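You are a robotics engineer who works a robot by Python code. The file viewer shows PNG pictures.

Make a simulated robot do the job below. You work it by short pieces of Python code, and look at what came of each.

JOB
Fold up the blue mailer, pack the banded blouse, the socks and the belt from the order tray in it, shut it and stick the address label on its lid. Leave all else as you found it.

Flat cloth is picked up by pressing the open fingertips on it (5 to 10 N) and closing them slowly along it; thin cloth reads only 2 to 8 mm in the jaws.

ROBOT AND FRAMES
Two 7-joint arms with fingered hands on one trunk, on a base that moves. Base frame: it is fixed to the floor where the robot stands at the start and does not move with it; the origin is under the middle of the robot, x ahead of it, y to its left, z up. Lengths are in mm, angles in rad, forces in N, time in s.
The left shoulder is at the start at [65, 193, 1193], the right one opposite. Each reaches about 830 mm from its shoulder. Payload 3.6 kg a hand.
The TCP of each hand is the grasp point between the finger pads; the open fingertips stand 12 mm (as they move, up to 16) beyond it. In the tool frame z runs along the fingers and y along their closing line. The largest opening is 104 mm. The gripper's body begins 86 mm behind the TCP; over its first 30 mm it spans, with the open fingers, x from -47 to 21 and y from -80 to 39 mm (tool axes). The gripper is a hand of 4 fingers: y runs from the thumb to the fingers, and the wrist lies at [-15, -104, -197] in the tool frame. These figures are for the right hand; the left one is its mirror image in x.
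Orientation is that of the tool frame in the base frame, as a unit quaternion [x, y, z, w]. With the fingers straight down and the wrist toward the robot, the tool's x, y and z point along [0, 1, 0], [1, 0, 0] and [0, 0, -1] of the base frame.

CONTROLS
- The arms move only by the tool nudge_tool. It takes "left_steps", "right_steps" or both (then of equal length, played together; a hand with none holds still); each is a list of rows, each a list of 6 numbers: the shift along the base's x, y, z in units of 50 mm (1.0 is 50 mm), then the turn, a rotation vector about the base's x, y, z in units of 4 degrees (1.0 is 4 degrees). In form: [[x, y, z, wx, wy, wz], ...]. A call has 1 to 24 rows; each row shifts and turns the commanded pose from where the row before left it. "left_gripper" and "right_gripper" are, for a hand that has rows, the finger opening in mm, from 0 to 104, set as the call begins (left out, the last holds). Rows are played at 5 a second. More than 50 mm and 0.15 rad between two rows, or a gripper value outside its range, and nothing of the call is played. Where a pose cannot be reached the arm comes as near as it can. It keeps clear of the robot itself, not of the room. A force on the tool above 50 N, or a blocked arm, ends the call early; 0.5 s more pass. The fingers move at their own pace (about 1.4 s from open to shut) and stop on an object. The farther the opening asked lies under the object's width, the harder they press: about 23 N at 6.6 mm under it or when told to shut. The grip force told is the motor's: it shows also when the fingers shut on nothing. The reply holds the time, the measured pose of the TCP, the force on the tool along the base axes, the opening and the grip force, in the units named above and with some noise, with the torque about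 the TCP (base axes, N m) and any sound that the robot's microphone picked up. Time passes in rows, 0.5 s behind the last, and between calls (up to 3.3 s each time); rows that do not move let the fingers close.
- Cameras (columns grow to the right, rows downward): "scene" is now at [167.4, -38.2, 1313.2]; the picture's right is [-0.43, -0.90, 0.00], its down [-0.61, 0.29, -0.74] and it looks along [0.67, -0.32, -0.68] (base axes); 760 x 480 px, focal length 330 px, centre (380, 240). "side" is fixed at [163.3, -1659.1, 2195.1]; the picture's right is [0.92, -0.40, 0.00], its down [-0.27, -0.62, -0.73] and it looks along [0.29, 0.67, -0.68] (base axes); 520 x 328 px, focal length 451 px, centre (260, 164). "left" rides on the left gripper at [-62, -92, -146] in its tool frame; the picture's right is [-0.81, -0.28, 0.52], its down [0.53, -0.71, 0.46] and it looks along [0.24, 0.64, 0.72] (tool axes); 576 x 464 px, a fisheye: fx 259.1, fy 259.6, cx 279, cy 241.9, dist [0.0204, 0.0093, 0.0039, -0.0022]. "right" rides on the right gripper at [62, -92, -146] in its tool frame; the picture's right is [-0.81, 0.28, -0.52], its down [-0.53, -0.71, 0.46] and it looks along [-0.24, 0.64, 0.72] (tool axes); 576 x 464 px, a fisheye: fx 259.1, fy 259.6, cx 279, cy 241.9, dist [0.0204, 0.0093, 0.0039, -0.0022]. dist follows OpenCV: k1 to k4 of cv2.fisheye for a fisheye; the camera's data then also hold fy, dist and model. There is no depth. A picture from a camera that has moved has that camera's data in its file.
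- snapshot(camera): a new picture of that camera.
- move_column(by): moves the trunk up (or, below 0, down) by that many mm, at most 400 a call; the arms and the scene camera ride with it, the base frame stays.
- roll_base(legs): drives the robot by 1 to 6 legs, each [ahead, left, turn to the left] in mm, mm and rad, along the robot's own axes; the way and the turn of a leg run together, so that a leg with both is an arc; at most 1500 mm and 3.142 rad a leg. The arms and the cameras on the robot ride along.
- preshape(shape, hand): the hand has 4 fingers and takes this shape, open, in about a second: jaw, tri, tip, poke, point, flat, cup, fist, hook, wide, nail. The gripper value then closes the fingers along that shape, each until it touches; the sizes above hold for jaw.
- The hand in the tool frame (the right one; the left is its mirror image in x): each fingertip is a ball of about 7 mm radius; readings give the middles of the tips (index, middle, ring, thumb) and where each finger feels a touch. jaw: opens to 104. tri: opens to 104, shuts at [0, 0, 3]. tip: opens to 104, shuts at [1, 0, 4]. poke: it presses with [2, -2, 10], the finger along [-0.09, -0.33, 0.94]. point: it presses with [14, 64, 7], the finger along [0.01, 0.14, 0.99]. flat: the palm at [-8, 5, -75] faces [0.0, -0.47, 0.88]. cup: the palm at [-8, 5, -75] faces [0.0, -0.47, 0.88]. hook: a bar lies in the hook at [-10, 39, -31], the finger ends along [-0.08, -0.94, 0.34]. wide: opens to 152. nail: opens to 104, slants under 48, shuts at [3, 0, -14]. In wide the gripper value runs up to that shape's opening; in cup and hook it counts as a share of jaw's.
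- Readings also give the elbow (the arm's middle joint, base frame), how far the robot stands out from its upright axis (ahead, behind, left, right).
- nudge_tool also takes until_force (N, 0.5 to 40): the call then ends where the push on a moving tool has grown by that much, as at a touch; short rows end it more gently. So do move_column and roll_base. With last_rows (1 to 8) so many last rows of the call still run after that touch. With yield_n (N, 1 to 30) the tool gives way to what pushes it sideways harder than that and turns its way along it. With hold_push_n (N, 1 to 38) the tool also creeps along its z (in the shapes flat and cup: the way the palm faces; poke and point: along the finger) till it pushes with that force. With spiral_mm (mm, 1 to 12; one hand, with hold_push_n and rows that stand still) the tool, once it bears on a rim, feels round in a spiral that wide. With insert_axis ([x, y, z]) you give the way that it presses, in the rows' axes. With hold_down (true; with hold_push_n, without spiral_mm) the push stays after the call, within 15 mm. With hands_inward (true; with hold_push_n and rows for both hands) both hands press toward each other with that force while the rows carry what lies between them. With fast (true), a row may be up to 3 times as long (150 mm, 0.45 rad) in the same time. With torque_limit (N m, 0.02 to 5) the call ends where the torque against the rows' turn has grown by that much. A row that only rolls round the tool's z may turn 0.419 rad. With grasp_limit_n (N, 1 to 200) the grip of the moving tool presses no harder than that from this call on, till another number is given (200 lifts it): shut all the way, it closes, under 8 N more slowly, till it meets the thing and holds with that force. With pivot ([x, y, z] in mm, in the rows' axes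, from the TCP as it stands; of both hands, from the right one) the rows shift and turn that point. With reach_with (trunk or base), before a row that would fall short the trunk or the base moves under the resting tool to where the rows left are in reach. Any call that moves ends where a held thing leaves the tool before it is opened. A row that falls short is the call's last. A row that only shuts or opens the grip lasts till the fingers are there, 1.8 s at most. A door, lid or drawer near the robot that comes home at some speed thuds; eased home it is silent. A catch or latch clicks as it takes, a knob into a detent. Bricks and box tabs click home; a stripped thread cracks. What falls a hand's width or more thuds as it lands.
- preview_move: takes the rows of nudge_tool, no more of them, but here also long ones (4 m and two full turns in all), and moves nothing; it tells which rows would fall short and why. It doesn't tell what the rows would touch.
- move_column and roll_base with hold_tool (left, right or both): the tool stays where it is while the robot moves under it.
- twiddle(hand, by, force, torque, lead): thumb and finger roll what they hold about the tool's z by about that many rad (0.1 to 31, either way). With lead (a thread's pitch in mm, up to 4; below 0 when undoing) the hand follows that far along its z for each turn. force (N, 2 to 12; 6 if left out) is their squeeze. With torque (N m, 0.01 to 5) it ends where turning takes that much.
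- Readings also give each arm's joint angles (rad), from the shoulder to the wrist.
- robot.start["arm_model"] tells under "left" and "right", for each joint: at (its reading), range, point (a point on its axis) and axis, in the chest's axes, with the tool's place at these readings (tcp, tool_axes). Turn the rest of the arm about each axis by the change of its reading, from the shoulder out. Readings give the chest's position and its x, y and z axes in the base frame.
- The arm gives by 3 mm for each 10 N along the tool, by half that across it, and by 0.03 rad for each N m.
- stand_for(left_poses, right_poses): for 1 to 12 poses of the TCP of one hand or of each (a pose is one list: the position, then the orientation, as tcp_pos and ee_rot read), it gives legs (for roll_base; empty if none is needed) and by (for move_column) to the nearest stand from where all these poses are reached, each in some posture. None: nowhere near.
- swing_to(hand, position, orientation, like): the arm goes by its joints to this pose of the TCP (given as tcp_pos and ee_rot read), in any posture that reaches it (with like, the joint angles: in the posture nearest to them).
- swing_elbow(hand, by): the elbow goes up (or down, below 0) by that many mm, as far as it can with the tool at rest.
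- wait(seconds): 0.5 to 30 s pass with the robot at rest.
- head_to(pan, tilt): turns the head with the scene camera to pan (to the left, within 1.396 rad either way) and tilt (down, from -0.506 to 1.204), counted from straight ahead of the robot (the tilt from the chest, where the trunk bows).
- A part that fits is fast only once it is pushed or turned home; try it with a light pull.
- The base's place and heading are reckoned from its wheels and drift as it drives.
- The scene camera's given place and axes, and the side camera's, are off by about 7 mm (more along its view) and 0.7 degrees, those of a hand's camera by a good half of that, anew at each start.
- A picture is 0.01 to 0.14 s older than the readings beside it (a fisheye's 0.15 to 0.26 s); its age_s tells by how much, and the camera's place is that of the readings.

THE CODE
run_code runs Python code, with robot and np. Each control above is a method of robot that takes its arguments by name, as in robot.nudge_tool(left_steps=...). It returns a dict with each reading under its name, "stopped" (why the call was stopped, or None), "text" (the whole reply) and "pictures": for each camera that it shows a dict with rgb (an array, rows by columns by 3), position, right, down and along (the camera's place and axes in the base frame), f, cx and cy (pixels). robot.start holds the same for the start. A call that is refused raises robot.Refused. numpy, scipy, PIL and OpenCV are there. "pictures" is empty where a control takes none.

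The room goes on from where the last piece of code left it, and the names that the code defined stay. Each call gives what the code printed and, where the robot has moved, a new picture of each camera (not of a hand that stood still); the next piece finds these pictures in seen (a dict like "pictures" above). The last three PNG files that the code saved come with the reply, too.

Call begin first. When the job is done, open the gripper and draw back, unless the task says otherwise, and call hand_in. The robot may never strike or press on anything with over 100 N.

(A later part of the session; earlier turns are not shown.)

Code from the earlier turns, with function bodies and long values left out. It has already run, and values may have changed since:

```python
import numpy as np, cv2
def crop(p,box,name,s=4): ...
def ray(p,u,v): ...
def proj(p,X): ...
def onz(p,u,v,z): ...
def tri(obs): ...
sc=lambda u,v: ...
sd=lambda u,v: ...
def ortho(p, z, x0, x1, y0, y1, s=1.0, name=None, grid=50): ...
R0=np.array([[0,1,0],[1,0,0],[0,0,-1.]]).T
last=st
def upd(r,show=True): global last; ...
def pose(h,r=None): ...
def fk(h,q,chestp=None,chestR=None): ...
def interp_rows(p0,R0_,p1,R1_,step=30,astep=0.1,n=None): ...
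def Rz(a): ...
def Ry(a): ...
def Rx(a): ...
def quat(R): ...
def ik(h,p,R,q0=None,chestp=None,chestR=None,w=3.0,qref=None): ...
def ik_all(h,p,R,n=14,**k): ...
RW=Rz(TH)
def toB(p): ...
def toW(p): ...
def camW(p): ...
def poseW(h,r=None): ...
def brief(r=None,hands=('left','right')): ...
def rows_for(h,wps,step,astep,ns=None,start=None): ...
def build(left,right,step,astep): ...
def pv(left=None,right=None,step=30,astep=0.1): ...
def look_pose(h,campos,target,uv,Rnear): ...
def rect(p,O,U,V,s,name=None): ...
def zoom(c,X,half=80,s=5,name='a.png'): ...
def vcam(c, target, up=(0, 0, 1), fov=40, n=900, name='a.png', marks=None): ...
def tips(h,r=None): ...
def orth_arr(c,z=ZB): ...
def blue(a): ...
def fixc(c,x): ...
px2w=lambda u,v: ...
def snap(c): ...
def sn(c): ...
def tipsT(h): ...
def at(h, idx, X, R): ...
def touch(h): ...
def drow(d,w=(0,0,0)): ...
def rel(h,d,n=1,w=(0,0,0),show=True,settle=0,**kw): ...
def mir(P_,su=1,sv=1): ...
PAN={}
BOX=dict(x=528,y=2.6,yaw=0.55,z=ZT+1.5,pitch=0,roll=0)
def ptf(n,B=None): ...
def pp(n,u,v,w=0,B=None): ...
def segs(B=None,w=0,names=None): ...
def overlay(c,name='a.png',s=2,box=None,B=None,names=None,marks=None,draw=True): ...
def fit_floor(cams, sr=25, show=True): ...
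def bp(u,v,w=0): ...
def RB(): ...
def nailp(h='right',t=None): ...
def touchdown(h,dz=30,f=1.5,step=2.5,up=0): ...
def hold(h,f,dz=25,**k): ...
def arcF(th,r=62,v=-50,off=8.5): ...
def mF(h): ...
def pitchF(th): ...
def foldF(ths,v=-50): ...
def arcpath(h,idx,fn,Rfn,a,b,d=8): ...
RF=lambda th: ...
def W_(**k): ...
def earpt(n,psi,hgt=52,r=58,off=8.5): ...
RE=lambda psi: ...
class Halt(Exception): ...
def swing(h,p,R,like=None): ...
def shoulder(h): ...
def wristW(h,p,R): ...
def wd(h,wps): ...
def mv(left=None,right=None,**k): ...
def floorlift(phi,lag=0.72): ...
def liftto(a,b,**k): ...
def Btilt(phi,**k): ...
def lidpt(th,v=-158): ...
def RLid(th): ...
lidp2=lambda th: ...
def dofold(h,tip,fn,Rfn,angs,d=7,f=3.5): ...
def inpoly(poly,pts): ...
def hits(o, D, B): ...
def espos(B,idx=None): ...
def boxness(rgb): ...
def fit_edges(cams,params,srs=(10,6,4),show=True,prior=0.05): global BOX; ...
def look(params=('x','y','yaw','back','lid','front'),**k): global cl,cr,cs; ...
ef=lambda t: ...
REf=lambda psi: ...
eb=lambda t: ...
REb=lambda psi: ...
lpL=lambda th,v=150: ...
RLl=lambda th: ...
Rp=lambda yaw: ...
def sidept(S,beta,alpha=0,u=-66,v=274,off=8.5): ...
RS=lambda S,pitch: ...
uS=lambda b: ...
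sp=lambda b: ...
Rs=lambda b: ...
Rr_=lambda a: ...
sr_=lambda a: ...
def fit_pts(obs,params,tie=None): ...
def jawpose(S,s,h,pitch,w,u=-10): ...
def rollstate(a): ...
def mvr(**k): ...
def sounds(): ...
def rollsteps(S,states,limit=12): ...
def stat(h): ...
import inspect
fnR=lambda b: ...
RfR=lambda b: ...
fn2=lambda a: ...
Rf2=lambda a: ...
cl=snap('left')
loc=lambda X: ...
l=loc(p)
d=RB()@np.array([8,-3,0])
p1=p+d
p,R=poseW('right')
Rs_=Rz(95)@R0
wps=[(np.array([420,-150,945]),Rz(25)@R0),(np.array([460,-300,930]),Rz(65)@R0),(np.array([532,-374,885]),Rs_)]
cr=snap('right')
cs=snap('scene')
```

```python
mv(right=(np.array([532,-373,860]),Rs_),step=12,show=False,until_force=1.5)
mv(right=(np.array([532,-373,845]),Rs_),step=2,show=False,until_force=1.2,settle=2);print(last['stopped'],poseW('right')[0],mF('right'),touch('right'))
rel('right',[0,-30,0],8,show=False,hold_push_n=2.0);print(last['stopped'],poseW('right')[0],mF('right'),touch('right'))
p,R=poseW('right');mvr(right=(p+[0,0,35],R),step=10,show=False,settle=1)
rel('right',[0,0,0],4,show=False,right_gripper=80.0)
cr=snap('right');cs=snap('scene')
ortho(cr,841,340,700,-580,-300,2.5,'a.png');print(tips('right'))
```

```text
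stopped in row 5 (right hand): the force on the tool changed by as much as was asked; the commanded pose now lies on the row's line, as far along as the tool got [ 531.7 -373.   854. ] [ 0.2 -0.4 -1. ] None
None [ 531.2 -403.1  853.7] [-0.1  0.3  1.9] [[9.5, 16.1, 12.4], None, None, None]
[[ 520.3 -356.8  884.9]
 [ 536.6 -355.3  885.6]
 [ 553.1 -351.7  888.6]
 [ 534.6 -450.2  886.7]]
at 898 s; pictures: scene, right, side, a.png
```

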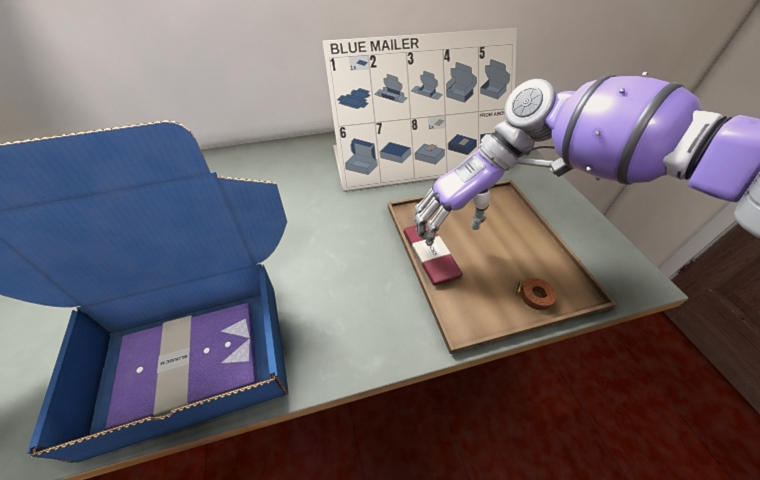

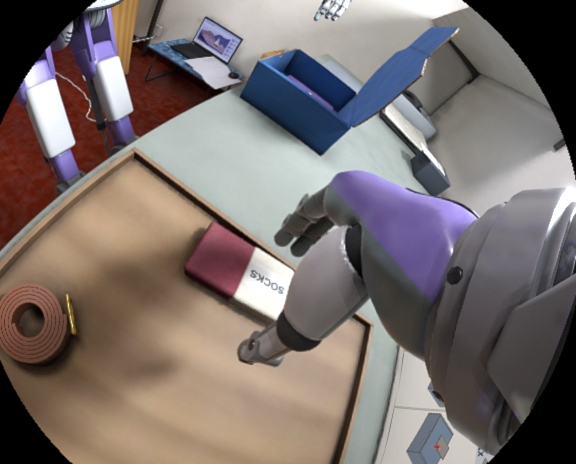

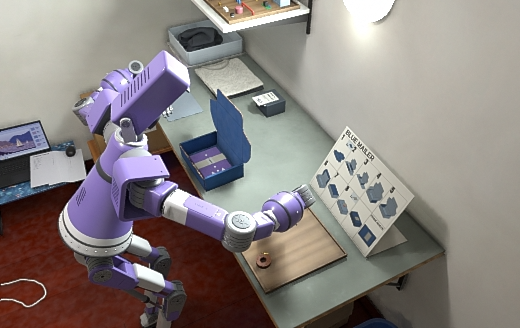

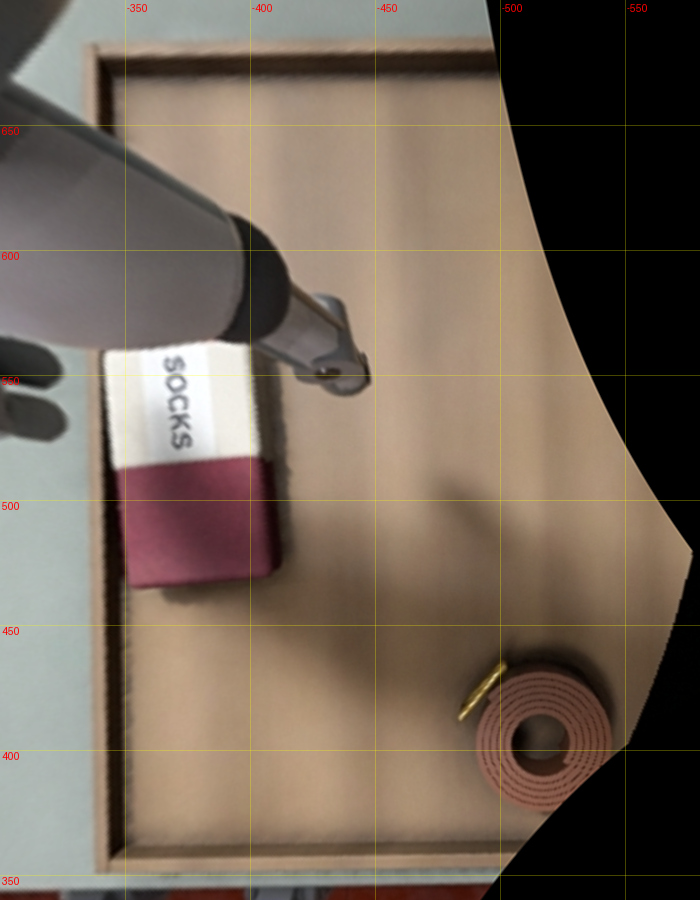

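```python
tT=tipsT('right');print(tT)
w=at('right',1,[533,-334.5,858],Rs_);mv(right=w,step=12,show=False,until_force=1.5,settle=1)
w=at('right',1,[533,-334.5,840],Rs_);mv(right=w,step=1.5,show=False,until_force=1.5,settle=2);print(last['stopped'],tips('right'),mF('right'),touch('right'))
p,R=poseW('right');e=-R[:,1]
mv(right=[(p+e*7+[0,0,0.3],R),(p+e*14+[0,0,-2.5],R),(p+e*22+[0,0,-7],R),(p+e*32+[0,0,-8],R)],step=2,show=False,until_force=3,settle=2);print(last['stopped'],tips('right'),mF('right'),touch('right'))
cr=snap('right');cs=snap('scene')
ortho(cr,841,340,700,-580,-300,2.5,'a.png');vcam(cs,[530,-390,840],fov=25,name='b.png')
```

```text
[[  5.5  46.8   4.2]
 [-10.8  46.8   3.5]
 [-27.6  48.9   0.5]
 [  0.  -47.5   2.4]]
stopped in row 11 (right hand): the force on the tool changed by as much as was asked; the commanded pose now lies on the row's line, as far along as the tool got [[ 515.4 -335.7  844.1]
 [ 531.6 -334.3  844.8]
 [ 548.2 -330.9  847.8]
 [ 528.7 -429.2  845.7]] [-0.4 -0.1  0.8] [None, [-6.7, 47.9, 12.3], None, None]
None [[ 518.6 -369.   835.7]
 [ 535.  -366.7  836.6]
 [ 551.4 -364.2  839.7]
 [ 531.9 -462.5  837.6]] [ 0.  -0.1 -0.2] None
at 907 s; pictures: scene, right, side, a.png, b.png
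```

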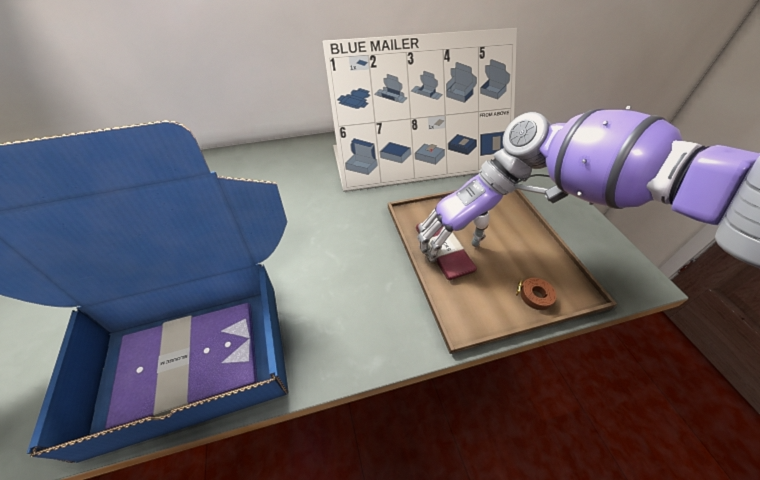

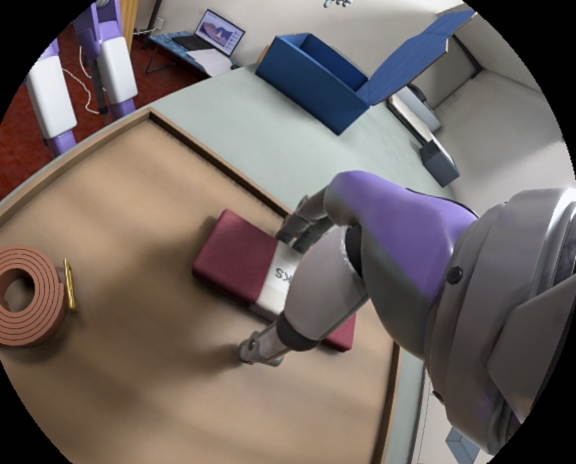

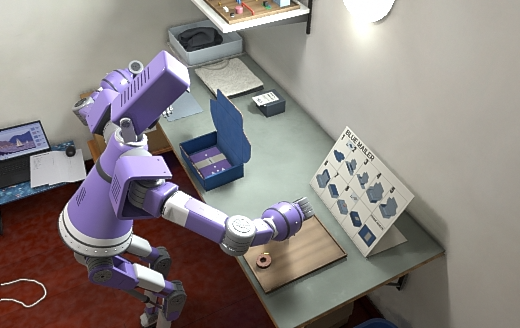

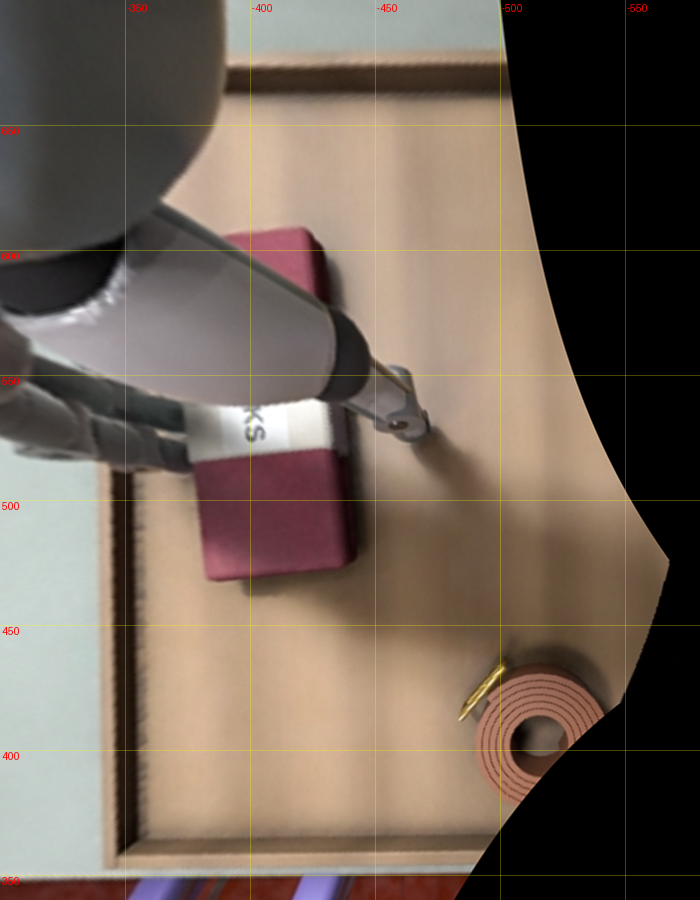

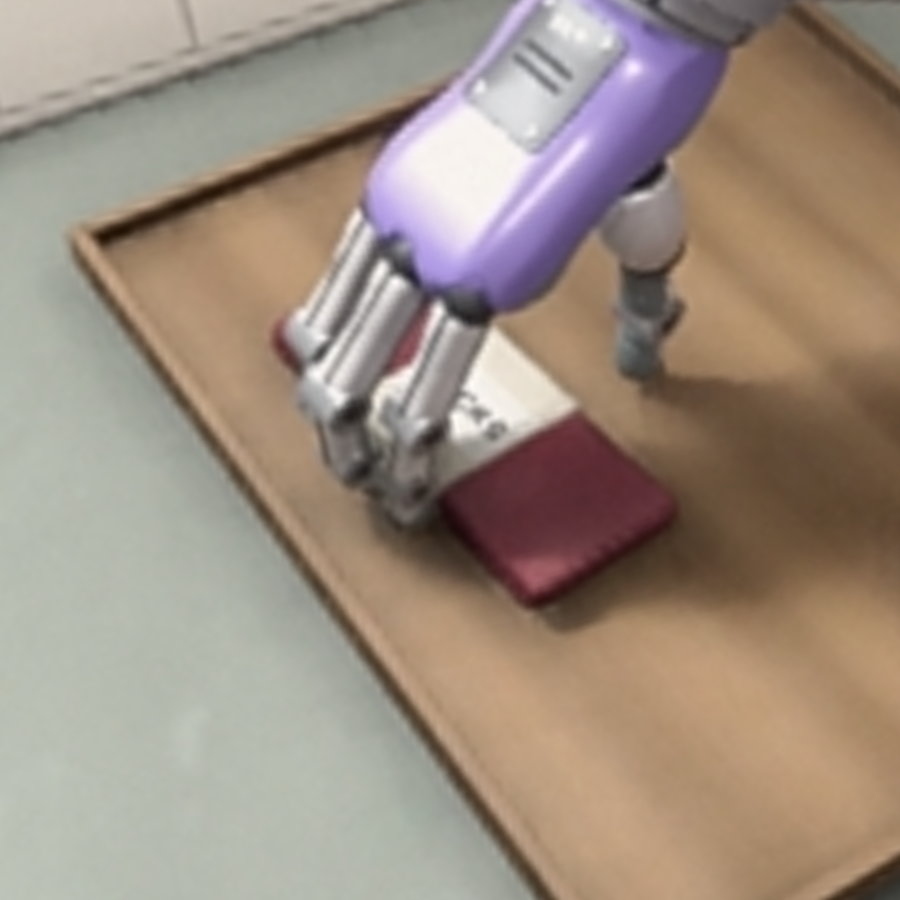

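```python
Rs_=Rz(96.5)@R0
mv(right=(np.array([535.5,-403,839.5]),Rs_),step=4,show=False,until_force=2,settle=1);print(last['stopped'],tips('right'))
rel('right',[0,0,0],6,show=True,right_gripper=30.0,grasp_limit_n=10)
p,R=poseW('right')
mv(right=(p+[0,0,40],R),step=8,show=False,settle=2);print(mF('right'),last['right_grip_width'],touch('right'))
```

```text
None [[ 526.3 -356.9  836.6]
 [ 542.6 -354.   837.3]
 [ 558.9 -350.9  840.3]
 [ 542.8 -449.9  838.4]]
t=910.5 stop=None
 r pW=[ 537.  -402.8  840.6] F=[ 0.2 -0.4 -0.1] T=[0.01, -0.01, -0.01] w=51.8 gf=10.7
  * left_mean force: [-0.05, 0.02, -0.08]
  * right_mean force: [-0.02, -0.14, -0.03]
  * right_touch: [[5.9, 28.2, 3.9], [-11.7, 27.6, 4.1], [-27.1, 27.1, 0.4], [-0.4, -30.2, 2.7]]
[ 0.1 -0.4 -0.5] 51.8 [[5.8, 28.3, 4.3], [-11.3, 27.3, 3.8], [-26.8, 27.0, -0.3], [-0.1, -29.7, 2.7]]
at 912 s; pictures: scene, right, side
```

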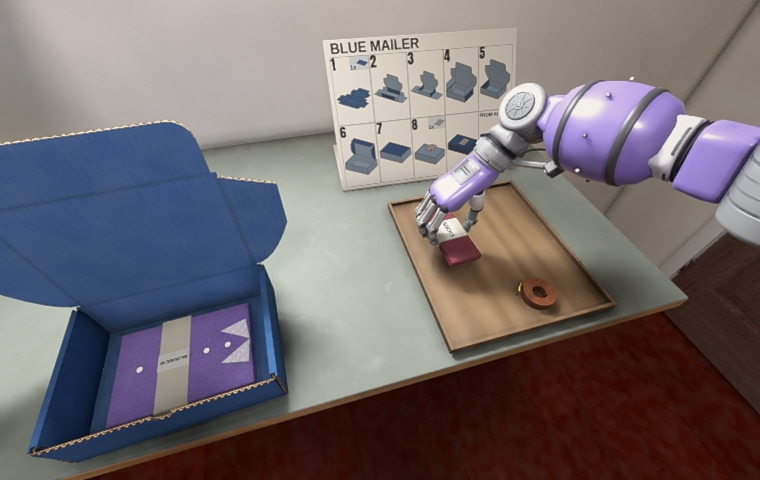

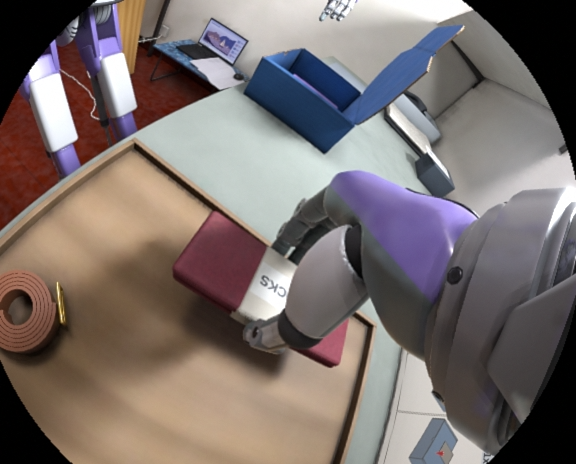

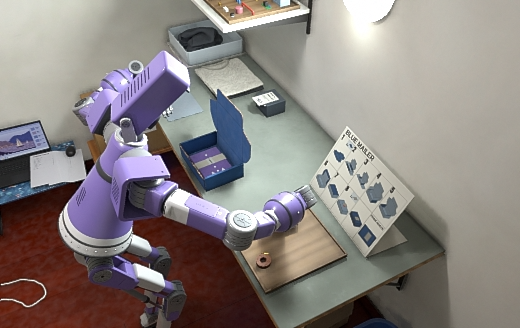

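```python
cs=snap('scene');fit_edges([cs],['x','y','yaw'])
Rb=RB()@R0
wps=[(np.array([480,-330,925]),Rz(70)@R0),(np.array([425,-170,940]),Rz(30)@R0),(bp(5,0,118),Rb),(bp(26,3,95),Rb)]
print(wd('right',wps));pv(right=wps)
mv(right=wps,step=22,show=False,settle=1);print(touch('right'))
mv(right=(bp(26,3,48),Rb),step=12,show=False,until_force=2);print(last['stopped'])
mv(right=(bp(26,3,26),Rb),step=3,show=False,until_force=1.5,settle=2);print(last['stopped'],loc(poseW('right')[0]),mF('right'))
cr=snap('right');ortho(cr,856,320,540,-110,200,3,'a.png')
```

```text
{'x': 432.6, 'y': 46.1, 'yaw': 3.4} n 225 med 0.48
[390. 289. 455. 474.]
every row is in reach
[[5.7, 28.4, 4.3], [-11.5, 26.6, 4.0], [-27.3, 27.6, 1.7], [0.5, -30.4, 3.4]]
None
stopped in row 8 (right hand): the force on the tool changed by as much as was asked; the commanded pose now lies on the row's line, as far along as the tool got [26.1  3.5 32.6] [-0.7 -1.2  1.1]
at 922 s; pictures: scene, right, side, a.png
```

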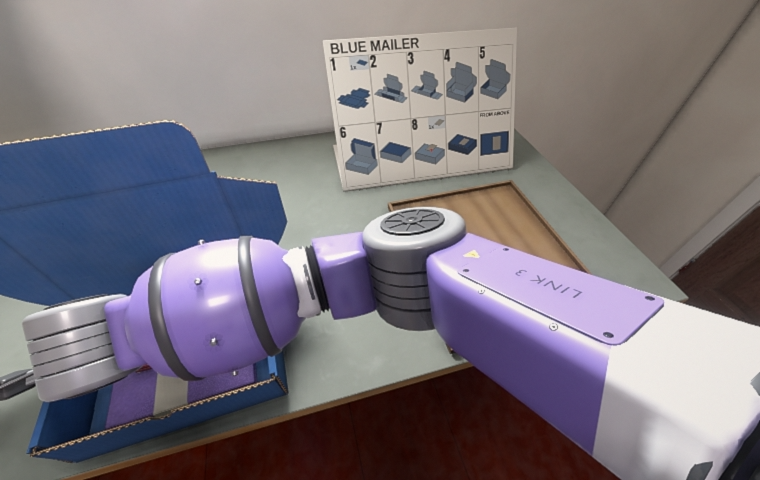

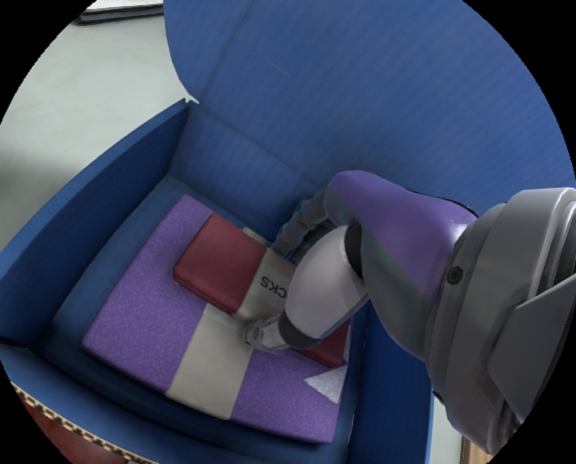

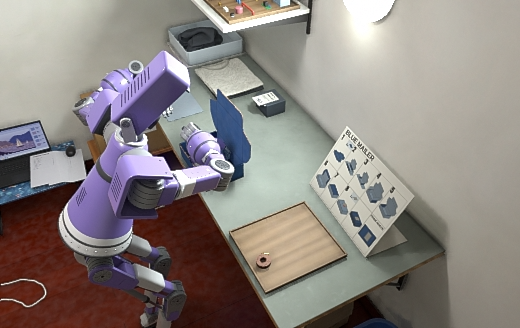

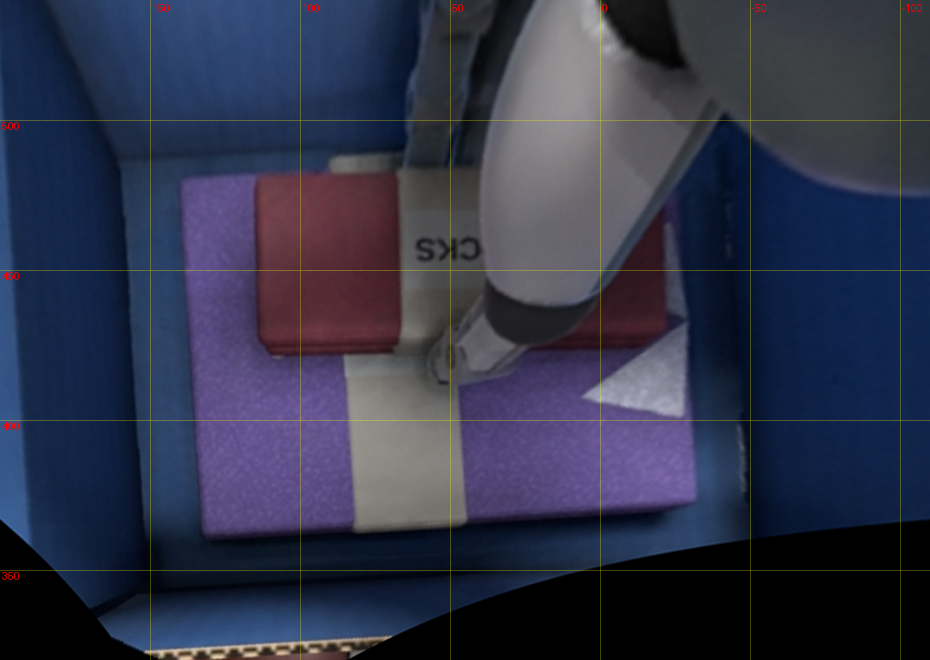

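```python
rel('right',[0,0,0],4,show=False,right_gripper=68.0)
p,R=poseW('right');mvr(right=[(p+[-2,0,30],R),(p+[-20,0,95],R)],step=15,show=False)
upd(robot.preshape(shape='tri',hand='right'),False)
Rk=Rz(115)@R0
wps=[(np.array([420,-150,945]),Rz(30)@R0),(np.array([420,-330,930]),Rz(80)@R0),(np.array([404,-516,880]),Rk)]
print(wd('right',wps));pv(right=wps)
mv(right=wps,step=25,show=False,rg=76,settle=2)
cr=snap('right');cs=snap('scene');T=tips('right');print(T,tipsT('right'))
ortho(cr,843,330,480,-600,-440,5,'a.png');ortho(cs,843,330,480,-600,-440,5,'b.png')
```

```text
[292. 349. 469.]
every row is in reach
[[ 377.3 -481.3  877. ]
 [ 393.9 -474.1  876.6]
 [ 430.4 -514.1  936.4]
 [ 424.6 -560.   877.6]] [[  9.5  44.9   4.1]
 [ -8.6  44.5   4.6]
 [-25.2  -6.9 -55.4]
 [ -0.5 -46.3   3.2]]
at 933 s; pictures: scene, right, side, a.png, b.png
```

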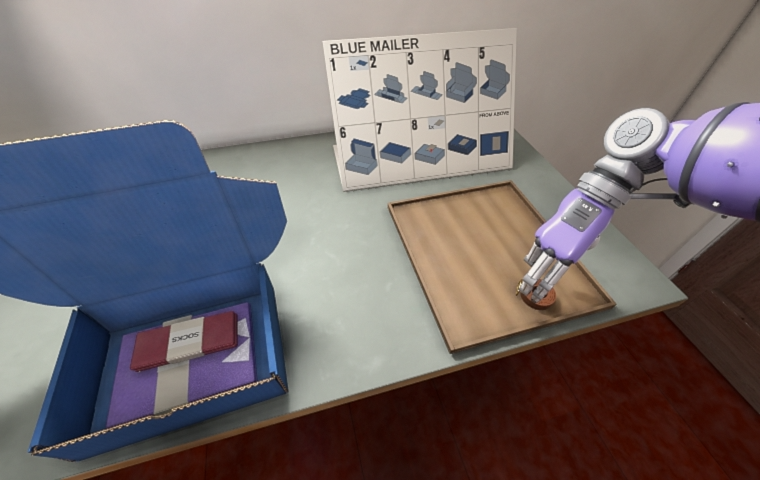

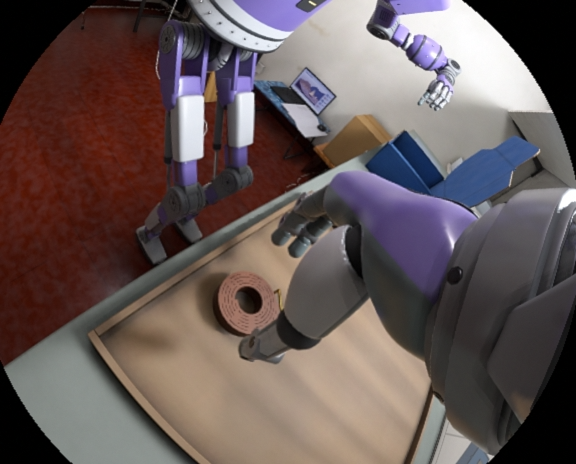

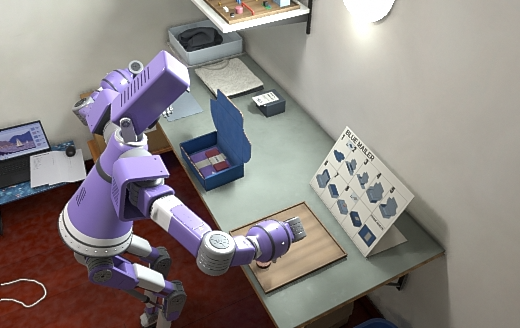

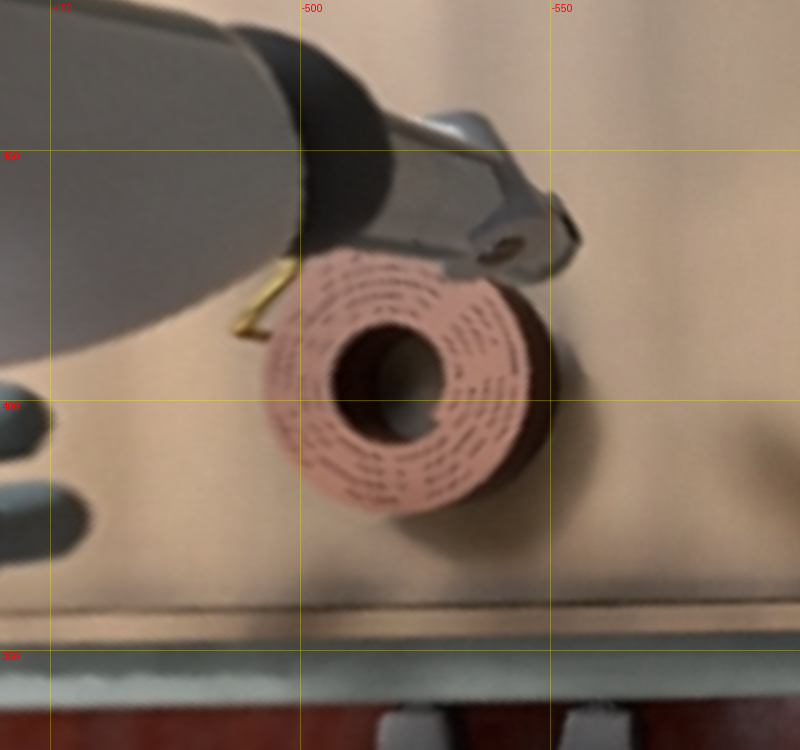

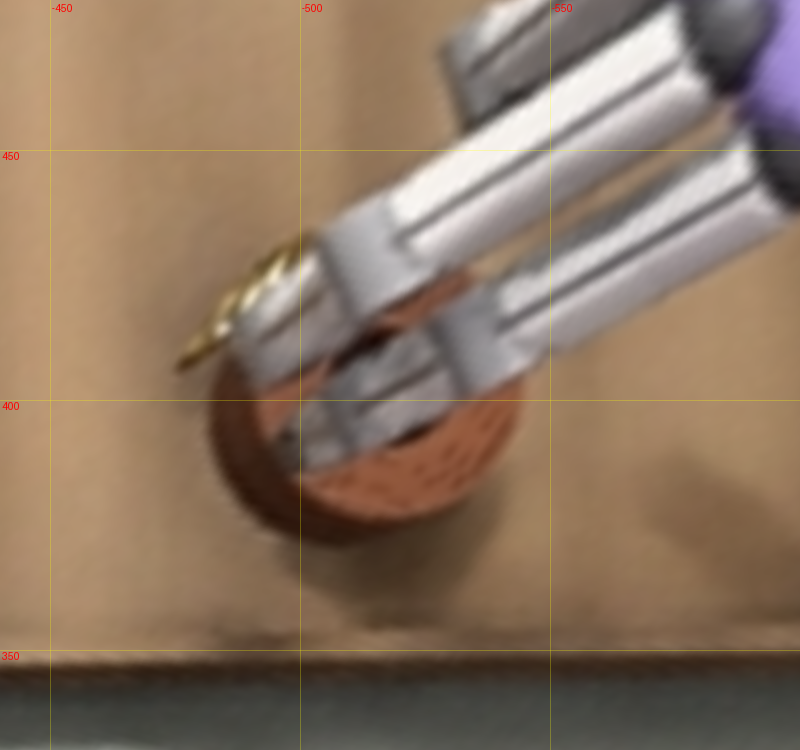

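```python
mv(right=(np.array([403.5,-517,839]),Rk),step=6,show=False,until_force=2,settle=1);print(last['stopped'],tips('right'))
rel('right',[0,0,0],6,show=True,right_gripper=30.0,grasp_limit_n=12)
p,R=poseW('right')
mv(right=(p+[0,0,30],R),step=8,show=False,settle=2);print(mF('right'),last['right_grip_width'],touch('right'))
assert last['right_grip_width']>45
cs=snap('scene');fit_edges([cs],['x','y','yaw'])
Rb=RB()@Rz(102)@R0
wps=[(np.array([400,-400,915]),Rz(108)@R0),(np.array([395,-200,940]),Rb),(bp(-38,0,118),Rb)]
print(wd('right',wps));pv(right=wps+[(bp(-38,0,30),Rb)])
mv(right=wps,step=22,show=False,settle=2);print(touch('right'))
cr=snap('right');cs=snap('scene');ortho(cr,856,320,540,-110,200,3,'a.png')
```

```text
None [[ 376.5 -481.2  835. ]
 [ 393.1 -473.9  834.4]
 [ 429.8 -513.   894.7]
 [ 424.3 -559.5  836.4]]
t=937.7 stop=None
 r pW=[ 404.5 -517.5  839.4] F=[ 1.3  0.6 -0.9] T=[0.0, -0.06, 0.03] w=45.5 gf=12.5
  * left_mean force: [0.06, -0.05, -0.12]
  * right_mean force: [0.01, -0.02, -0.07]
  * right_touch: [[8.1, 23.2, 3.8], [-8.9, 24.1, 3.9], -, [0.0, -29.7, 3.3]]
[ 0.3  0.1 -0.6] 45.5 [[7.8, 22.7, 3.9], [-9.6, 25.1, 4.1], None, [0.2, -29.7, 2.7]]
{'x': 433.7, 'y': 46.1, 'yaw': 3.5} n 226 med 0.48
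[398. 362. 467.]
every row is in reach
[[7.8, 22.9, 4.1], [-8.7, 23.8, 4.0], None, [0.1, -29.3, 2.6]]
at 946 s; pictures: scene, right, side, a.png
```

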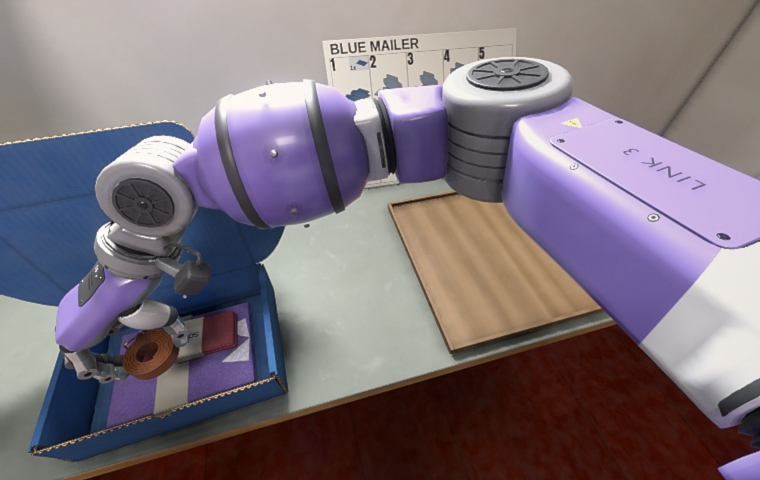

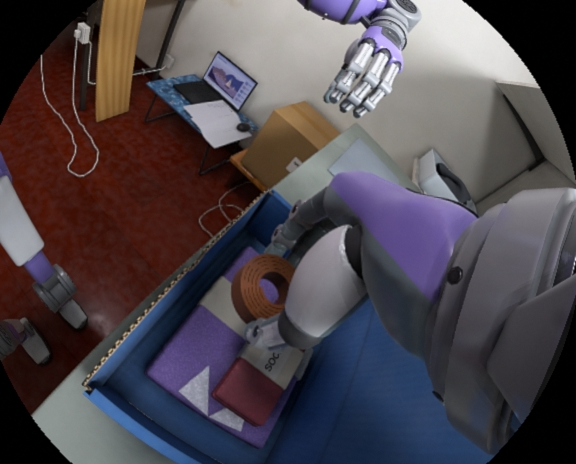

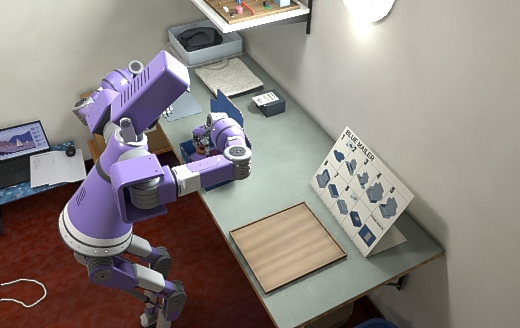

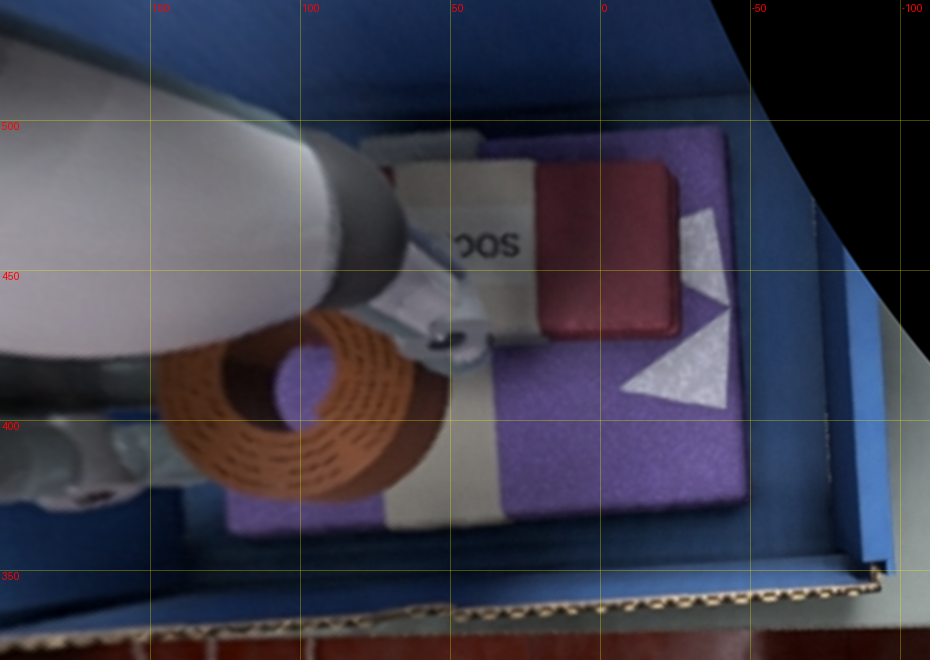

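```python
Rb=RB()@Rz(107)@R0
mv(right=(bp(-40,0,60),Rb),step=10,show=False,until_force=2);print(last['stopped'])
mv(right=(bp(-40,0,26),Rb),step=3,show=False,until_force=1.5,settle=2);print(last['stopped'],loc(poseW('right')[0]),mF('right'))
cr=snap('right');ortho(cr,856,320,540,-110,200,3,'a.png')
if loc(poseW('right')[0])[2]<37:
    rel('right',[0,0,0],4,show=False,right_gripper=70.0)
    p,R=poseW('right');mvr(right=[(p+[0,0,30],R),(p+[0,-5,95],R),(p+[-10,-210,110],Rz(-15)@R)],step=18,show=False)
    r=upd(robot.head_to(pan=0.3,tilt=0.85),False)
    look(('x','y','yaw'));vcam(cs,bp(0,0,30),fov=42,name='b.png')
```

```text
None
stopped in row 12 (right hand): the force on the tool changed by as much as was asked; the commanded pose now lies on the row's line, as far along as the tool got [-40.6  -1.5  31.1] [-0.8 -0.3  0.6]
{'x': 433.4, 'y': 46.0, 'yaw': 3.5} n 713 med 0.57
at 959 s; pictures: scene, right, side, a.png, b.png
```

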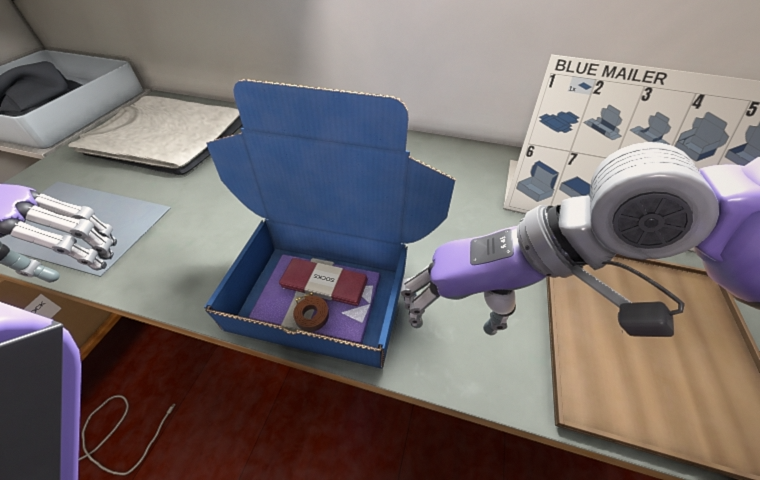

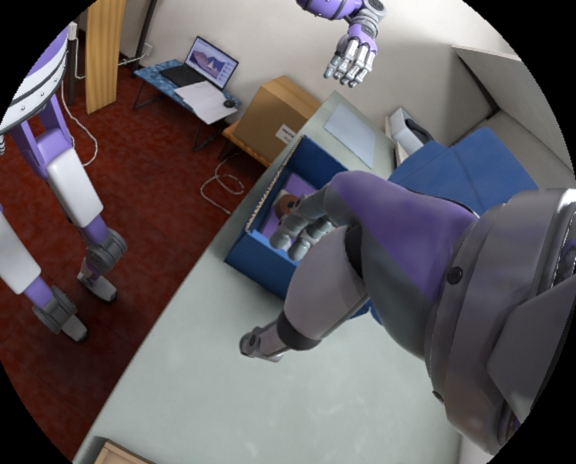

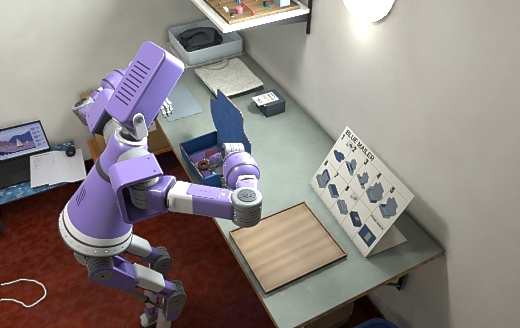

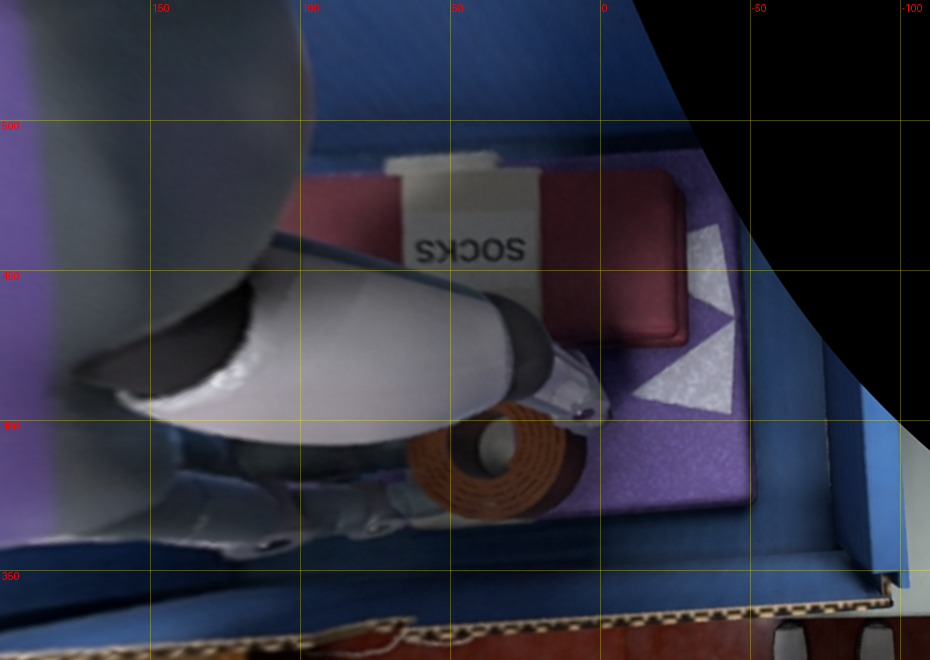

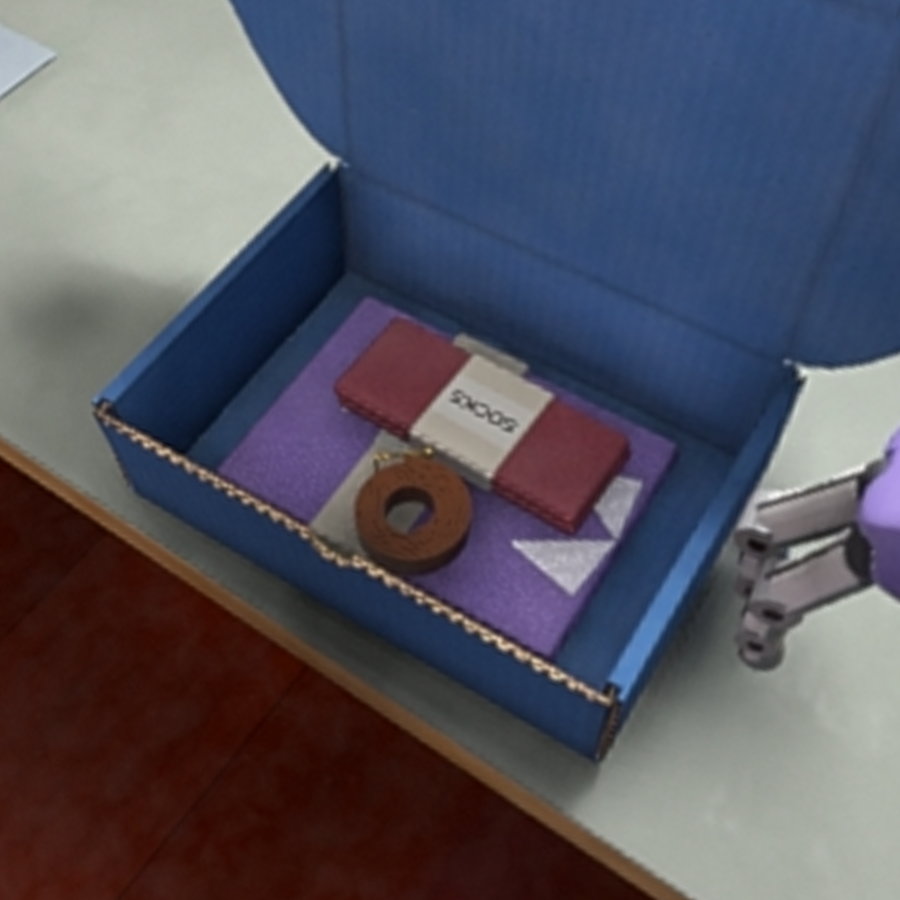

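```python
p,R=poseW('right');mv(right=(np.array([370,-260,985]),Rz(80)@Ry(-20)@R0),step=25,show=False)
r=upd(robot.roll_base(legs=[[45,205,0]],hold_tool='right'),False);print(r['stopped'],r['robot x, y, heading'],sounds())
r=upd(robot.move_column(by=70),False);print(r['stopped'],r['trunk travel left (down, up)'])
r=upd(robot.head_to(pan=0,tilt=0.95),False)
print(shoulder('left'),shoulder('right'),poseW('left')[0],poseW('right')[0],last['left_joint angles'],last['right_joint angles'])
look(('x','y','yaw'))
fit_edges([cs,cl,cr],['x','y','yaw','back','lid','front','tuck','dustL','dustR'])
for k in ('lid','tuck','dustR','dustL'): print(k,PAN[k])
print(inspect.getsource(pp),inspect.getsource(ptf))
overlay(cs,'a.png',s=2,box=(180,30,580,420))
```

```text
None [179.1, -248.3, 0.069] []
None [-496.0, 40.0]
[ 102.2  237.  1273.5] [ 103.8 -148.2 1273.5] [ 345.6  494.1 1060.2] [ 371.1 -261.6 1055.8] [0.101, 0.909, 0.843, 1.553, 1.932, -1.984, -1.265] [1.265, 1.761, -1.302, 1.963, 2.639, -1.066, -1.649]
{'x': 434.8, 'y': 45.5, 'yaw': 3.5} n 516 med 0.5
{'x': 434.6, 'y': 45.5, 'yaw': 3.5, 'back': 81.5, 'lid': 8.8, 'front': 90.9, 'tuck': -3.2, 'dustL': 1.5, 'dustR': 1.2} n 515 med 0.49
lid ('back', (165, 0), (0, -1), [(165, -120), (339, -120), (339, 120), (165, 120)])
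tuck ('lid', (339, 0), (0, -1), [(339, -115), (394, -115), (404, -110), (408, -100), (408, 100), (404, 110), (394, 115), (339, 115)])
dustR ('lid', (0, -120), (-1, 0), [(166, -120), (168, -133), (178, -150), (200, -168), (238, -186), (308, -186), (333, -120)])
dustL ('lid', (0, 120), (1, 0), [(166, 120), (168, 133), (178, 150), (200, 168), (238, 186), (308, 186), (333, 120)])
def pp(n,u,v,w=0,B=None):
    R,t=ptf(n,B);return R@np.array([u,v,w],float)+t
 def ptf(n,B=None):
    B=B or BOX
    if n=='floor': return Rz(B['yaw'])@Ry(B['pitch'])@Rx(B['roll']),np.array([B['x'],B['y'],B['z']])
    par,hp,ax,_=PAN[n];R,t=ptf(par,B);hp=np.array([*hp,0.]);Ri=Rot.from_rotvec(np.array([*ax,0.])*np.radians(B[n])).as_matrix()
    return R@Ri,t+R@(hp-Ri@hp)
at 968 s; pictures: scene, right, left, side, a.png
```

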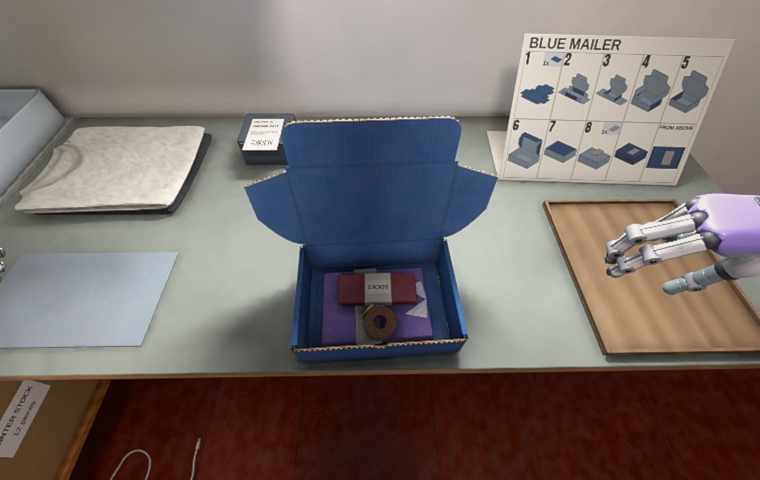

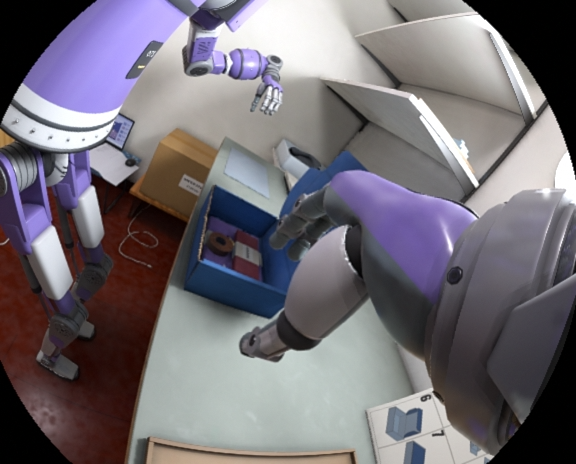

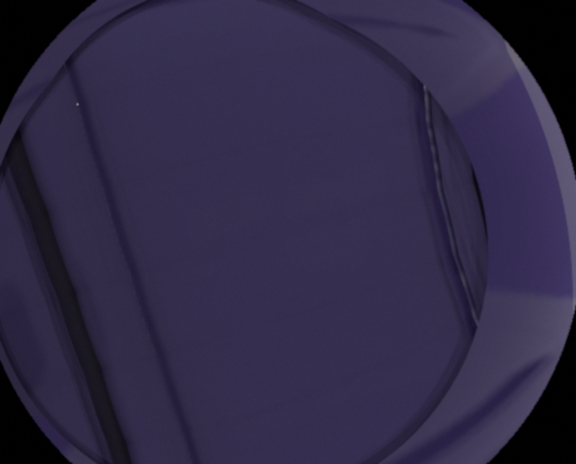

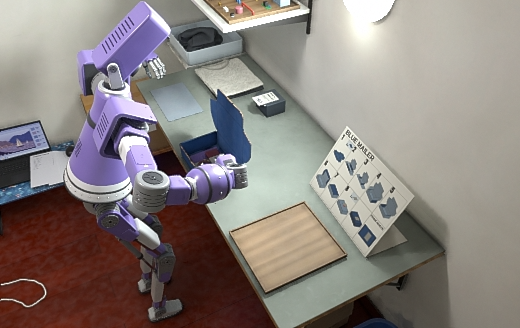

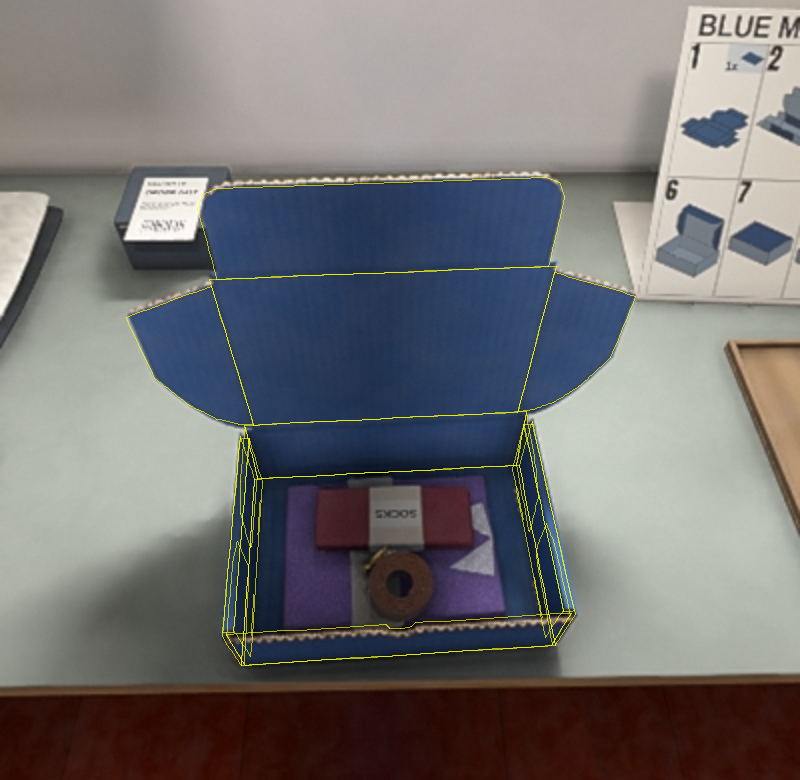

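```python
BOX.update(dustL=0,dustR=0,tuck=-2)
def pegpose(S,phi,dn=16,df=54,un=315,pitch=27,lift=0,gap=8.5):
    # index on the inner face near the crease, thumb on the outer face near the edge
    sg=1 if S=='L' else -1;B=W_(**{'dust'+S:phi})
    N=pp('dust'+S,un,sg*(120+dn),gap,B);F=pp('dust'+S,un,sg*(120+df),-gap,B)
    d=N-F;yaw=np.degrees(np.arctan2(d[1],d[0]));L=np.linalg.norm(d[:2])/np.cos(np.radians(pitch))
    R=Rz(yaw)@Ry(-pitch)@R0
    return (N+[0,0,lift]-R@np.array([-sg*1.0,L/2,4]),R),L-14.6,yaw
def scan(h,wps,q0,dx=(0,0,0)):
    cp=np.array(last['chest position'])+RW@np.array(dx,float);cR=np.array(last['chest axes']).T
    q=q0;out=[]
    for p,R in wps:
        q,e,m=ik(h,toB(p),RW@R,q0=q,chestp=cp,chestR=cR);out.append((np.round(q,2),round(e,1),round(m,2)))
    return out
ws=[pegpose('R',a)[0] for a in (0,30,60,90,120,145)]
print([ (np.round(w[0]),round(pegpose('R',a)[2])) for w,a in zip(ws,(0,30,60,90,120,145))],pegpose('R',0)[1])
print(wd('right',ws))
for dx in ((0,0,0),(35,0,0),(35,0,35)):
    print(dx)
    for o in scan('right',ws,[1.2,0.8,-1.0,1.9,0.6,-1.3,0.6],dx): print(o)
```

```text
[(array([ 545., -104., 1040.]), 118), (array([ 527., -101., 1040.]), 88), (array([ 512.,  -90., 1040.]), 58), (array([ 505.,  -72., 1040.]), 28), (array([ 508.,  -54., 1040.]), -2), (array([ 517.,  -41., 1040.]), -27)] 32.121571347774456
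[560. 463. 355. 269. 261. 320.]
(0, 0, 0)
(array([ 1.4,  0.6, -1.1,  0.9,  2.3, -1.8, -1.7]), np.float64(0.1), np.float64(0.23))
(array([ 0.9,  0.8, -0.5,  1.6,  2. , -1.3, -1.1]), np.float64(0.0), np.float64(0.68))
(array([ 0.6,  0.9, -0.3,  2.1,  1.5, -0.8, -0.5]), np.float64(0.0), np.float64(0.44))
(array([ 0.7,  1.1, -0.7,  2.4,  0.4, -0.9,  0.8]), np.float64(0.1), np.float64(0.1))
(array([ 0.4,  0.2, -0.5,  2.5, -0.3, -1.5,  0.5]), np.float64(0.1), np.float64(0.07))
(array([ 0.5, -0.1, -0.6,  2.2, -0.9, -1.7,  0.7]), np.float64(0.0), np.float64(0.29))
(35, 0, 0)
(array([ 1.4,  0.7, -1. ,  1.2,  2.3, -1.7, -1.6]), np.float64(0.0), np.float64(0.31))
(array([ 0.8,  0.9, -0.4,  1.7,  2. , -1.3, -1.1]), np.float64(0.0), np.float64(0.71))
(array([ 0.4,  1. , -0.2,  2.2,  1.5, -0.8, -0.5]), np.float64(0.0), np.float64(0.31))
(array([ 0.4,  0.9, -0.4,  2.5,  0.4, -1. ,  0.6]), np.float64(3.9), np.float64(0.0))
(array([ 0.3,  0.1, -0.5,  2.5, -0.5, -1.5,  0.5]), np.float64(10.2), np.float64(0.0))
(array([ 0.3, -0.1, -0.7,  2.3, -1. , -1.7,  0.6]), np.float64(0.1), np.float64(0.19))
(35, 0, 35)
(array([ 1.3,  0.7, -1. ,  1.1,  2.2, -1.7, -1.7]), np.float64(0.0), np.float64(0.32))
(array([ 0.8,  0.8, -0.4,  1.7,  2. , -1.3, -1.2]), np.float64(0.0), np.float64(0.72))
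(array([ 0.3,  0.9, -0.2,  2.1,  1.5, -0.8, -0.6]), np.float64(0.0), np.float64(0.36))
(array([ 0.4,  1. , -0.6,  2.5,  0.2, -0.8,  0.8]), np.float64(0.1), np.float64(0.05))
(array([ 0.2,  0.2, -0.5,  2.5, -0.5, -1.4,  0.6]), np.float64(0.1), np.float64(0.03))
(array([ 0.3, -0.1, -0.7,  2.3, -1. , -1.6,  0.7]), np.float64(0.0), np.float64(0.25))
at 968 s; pictures: none, as the robot has not moved
```

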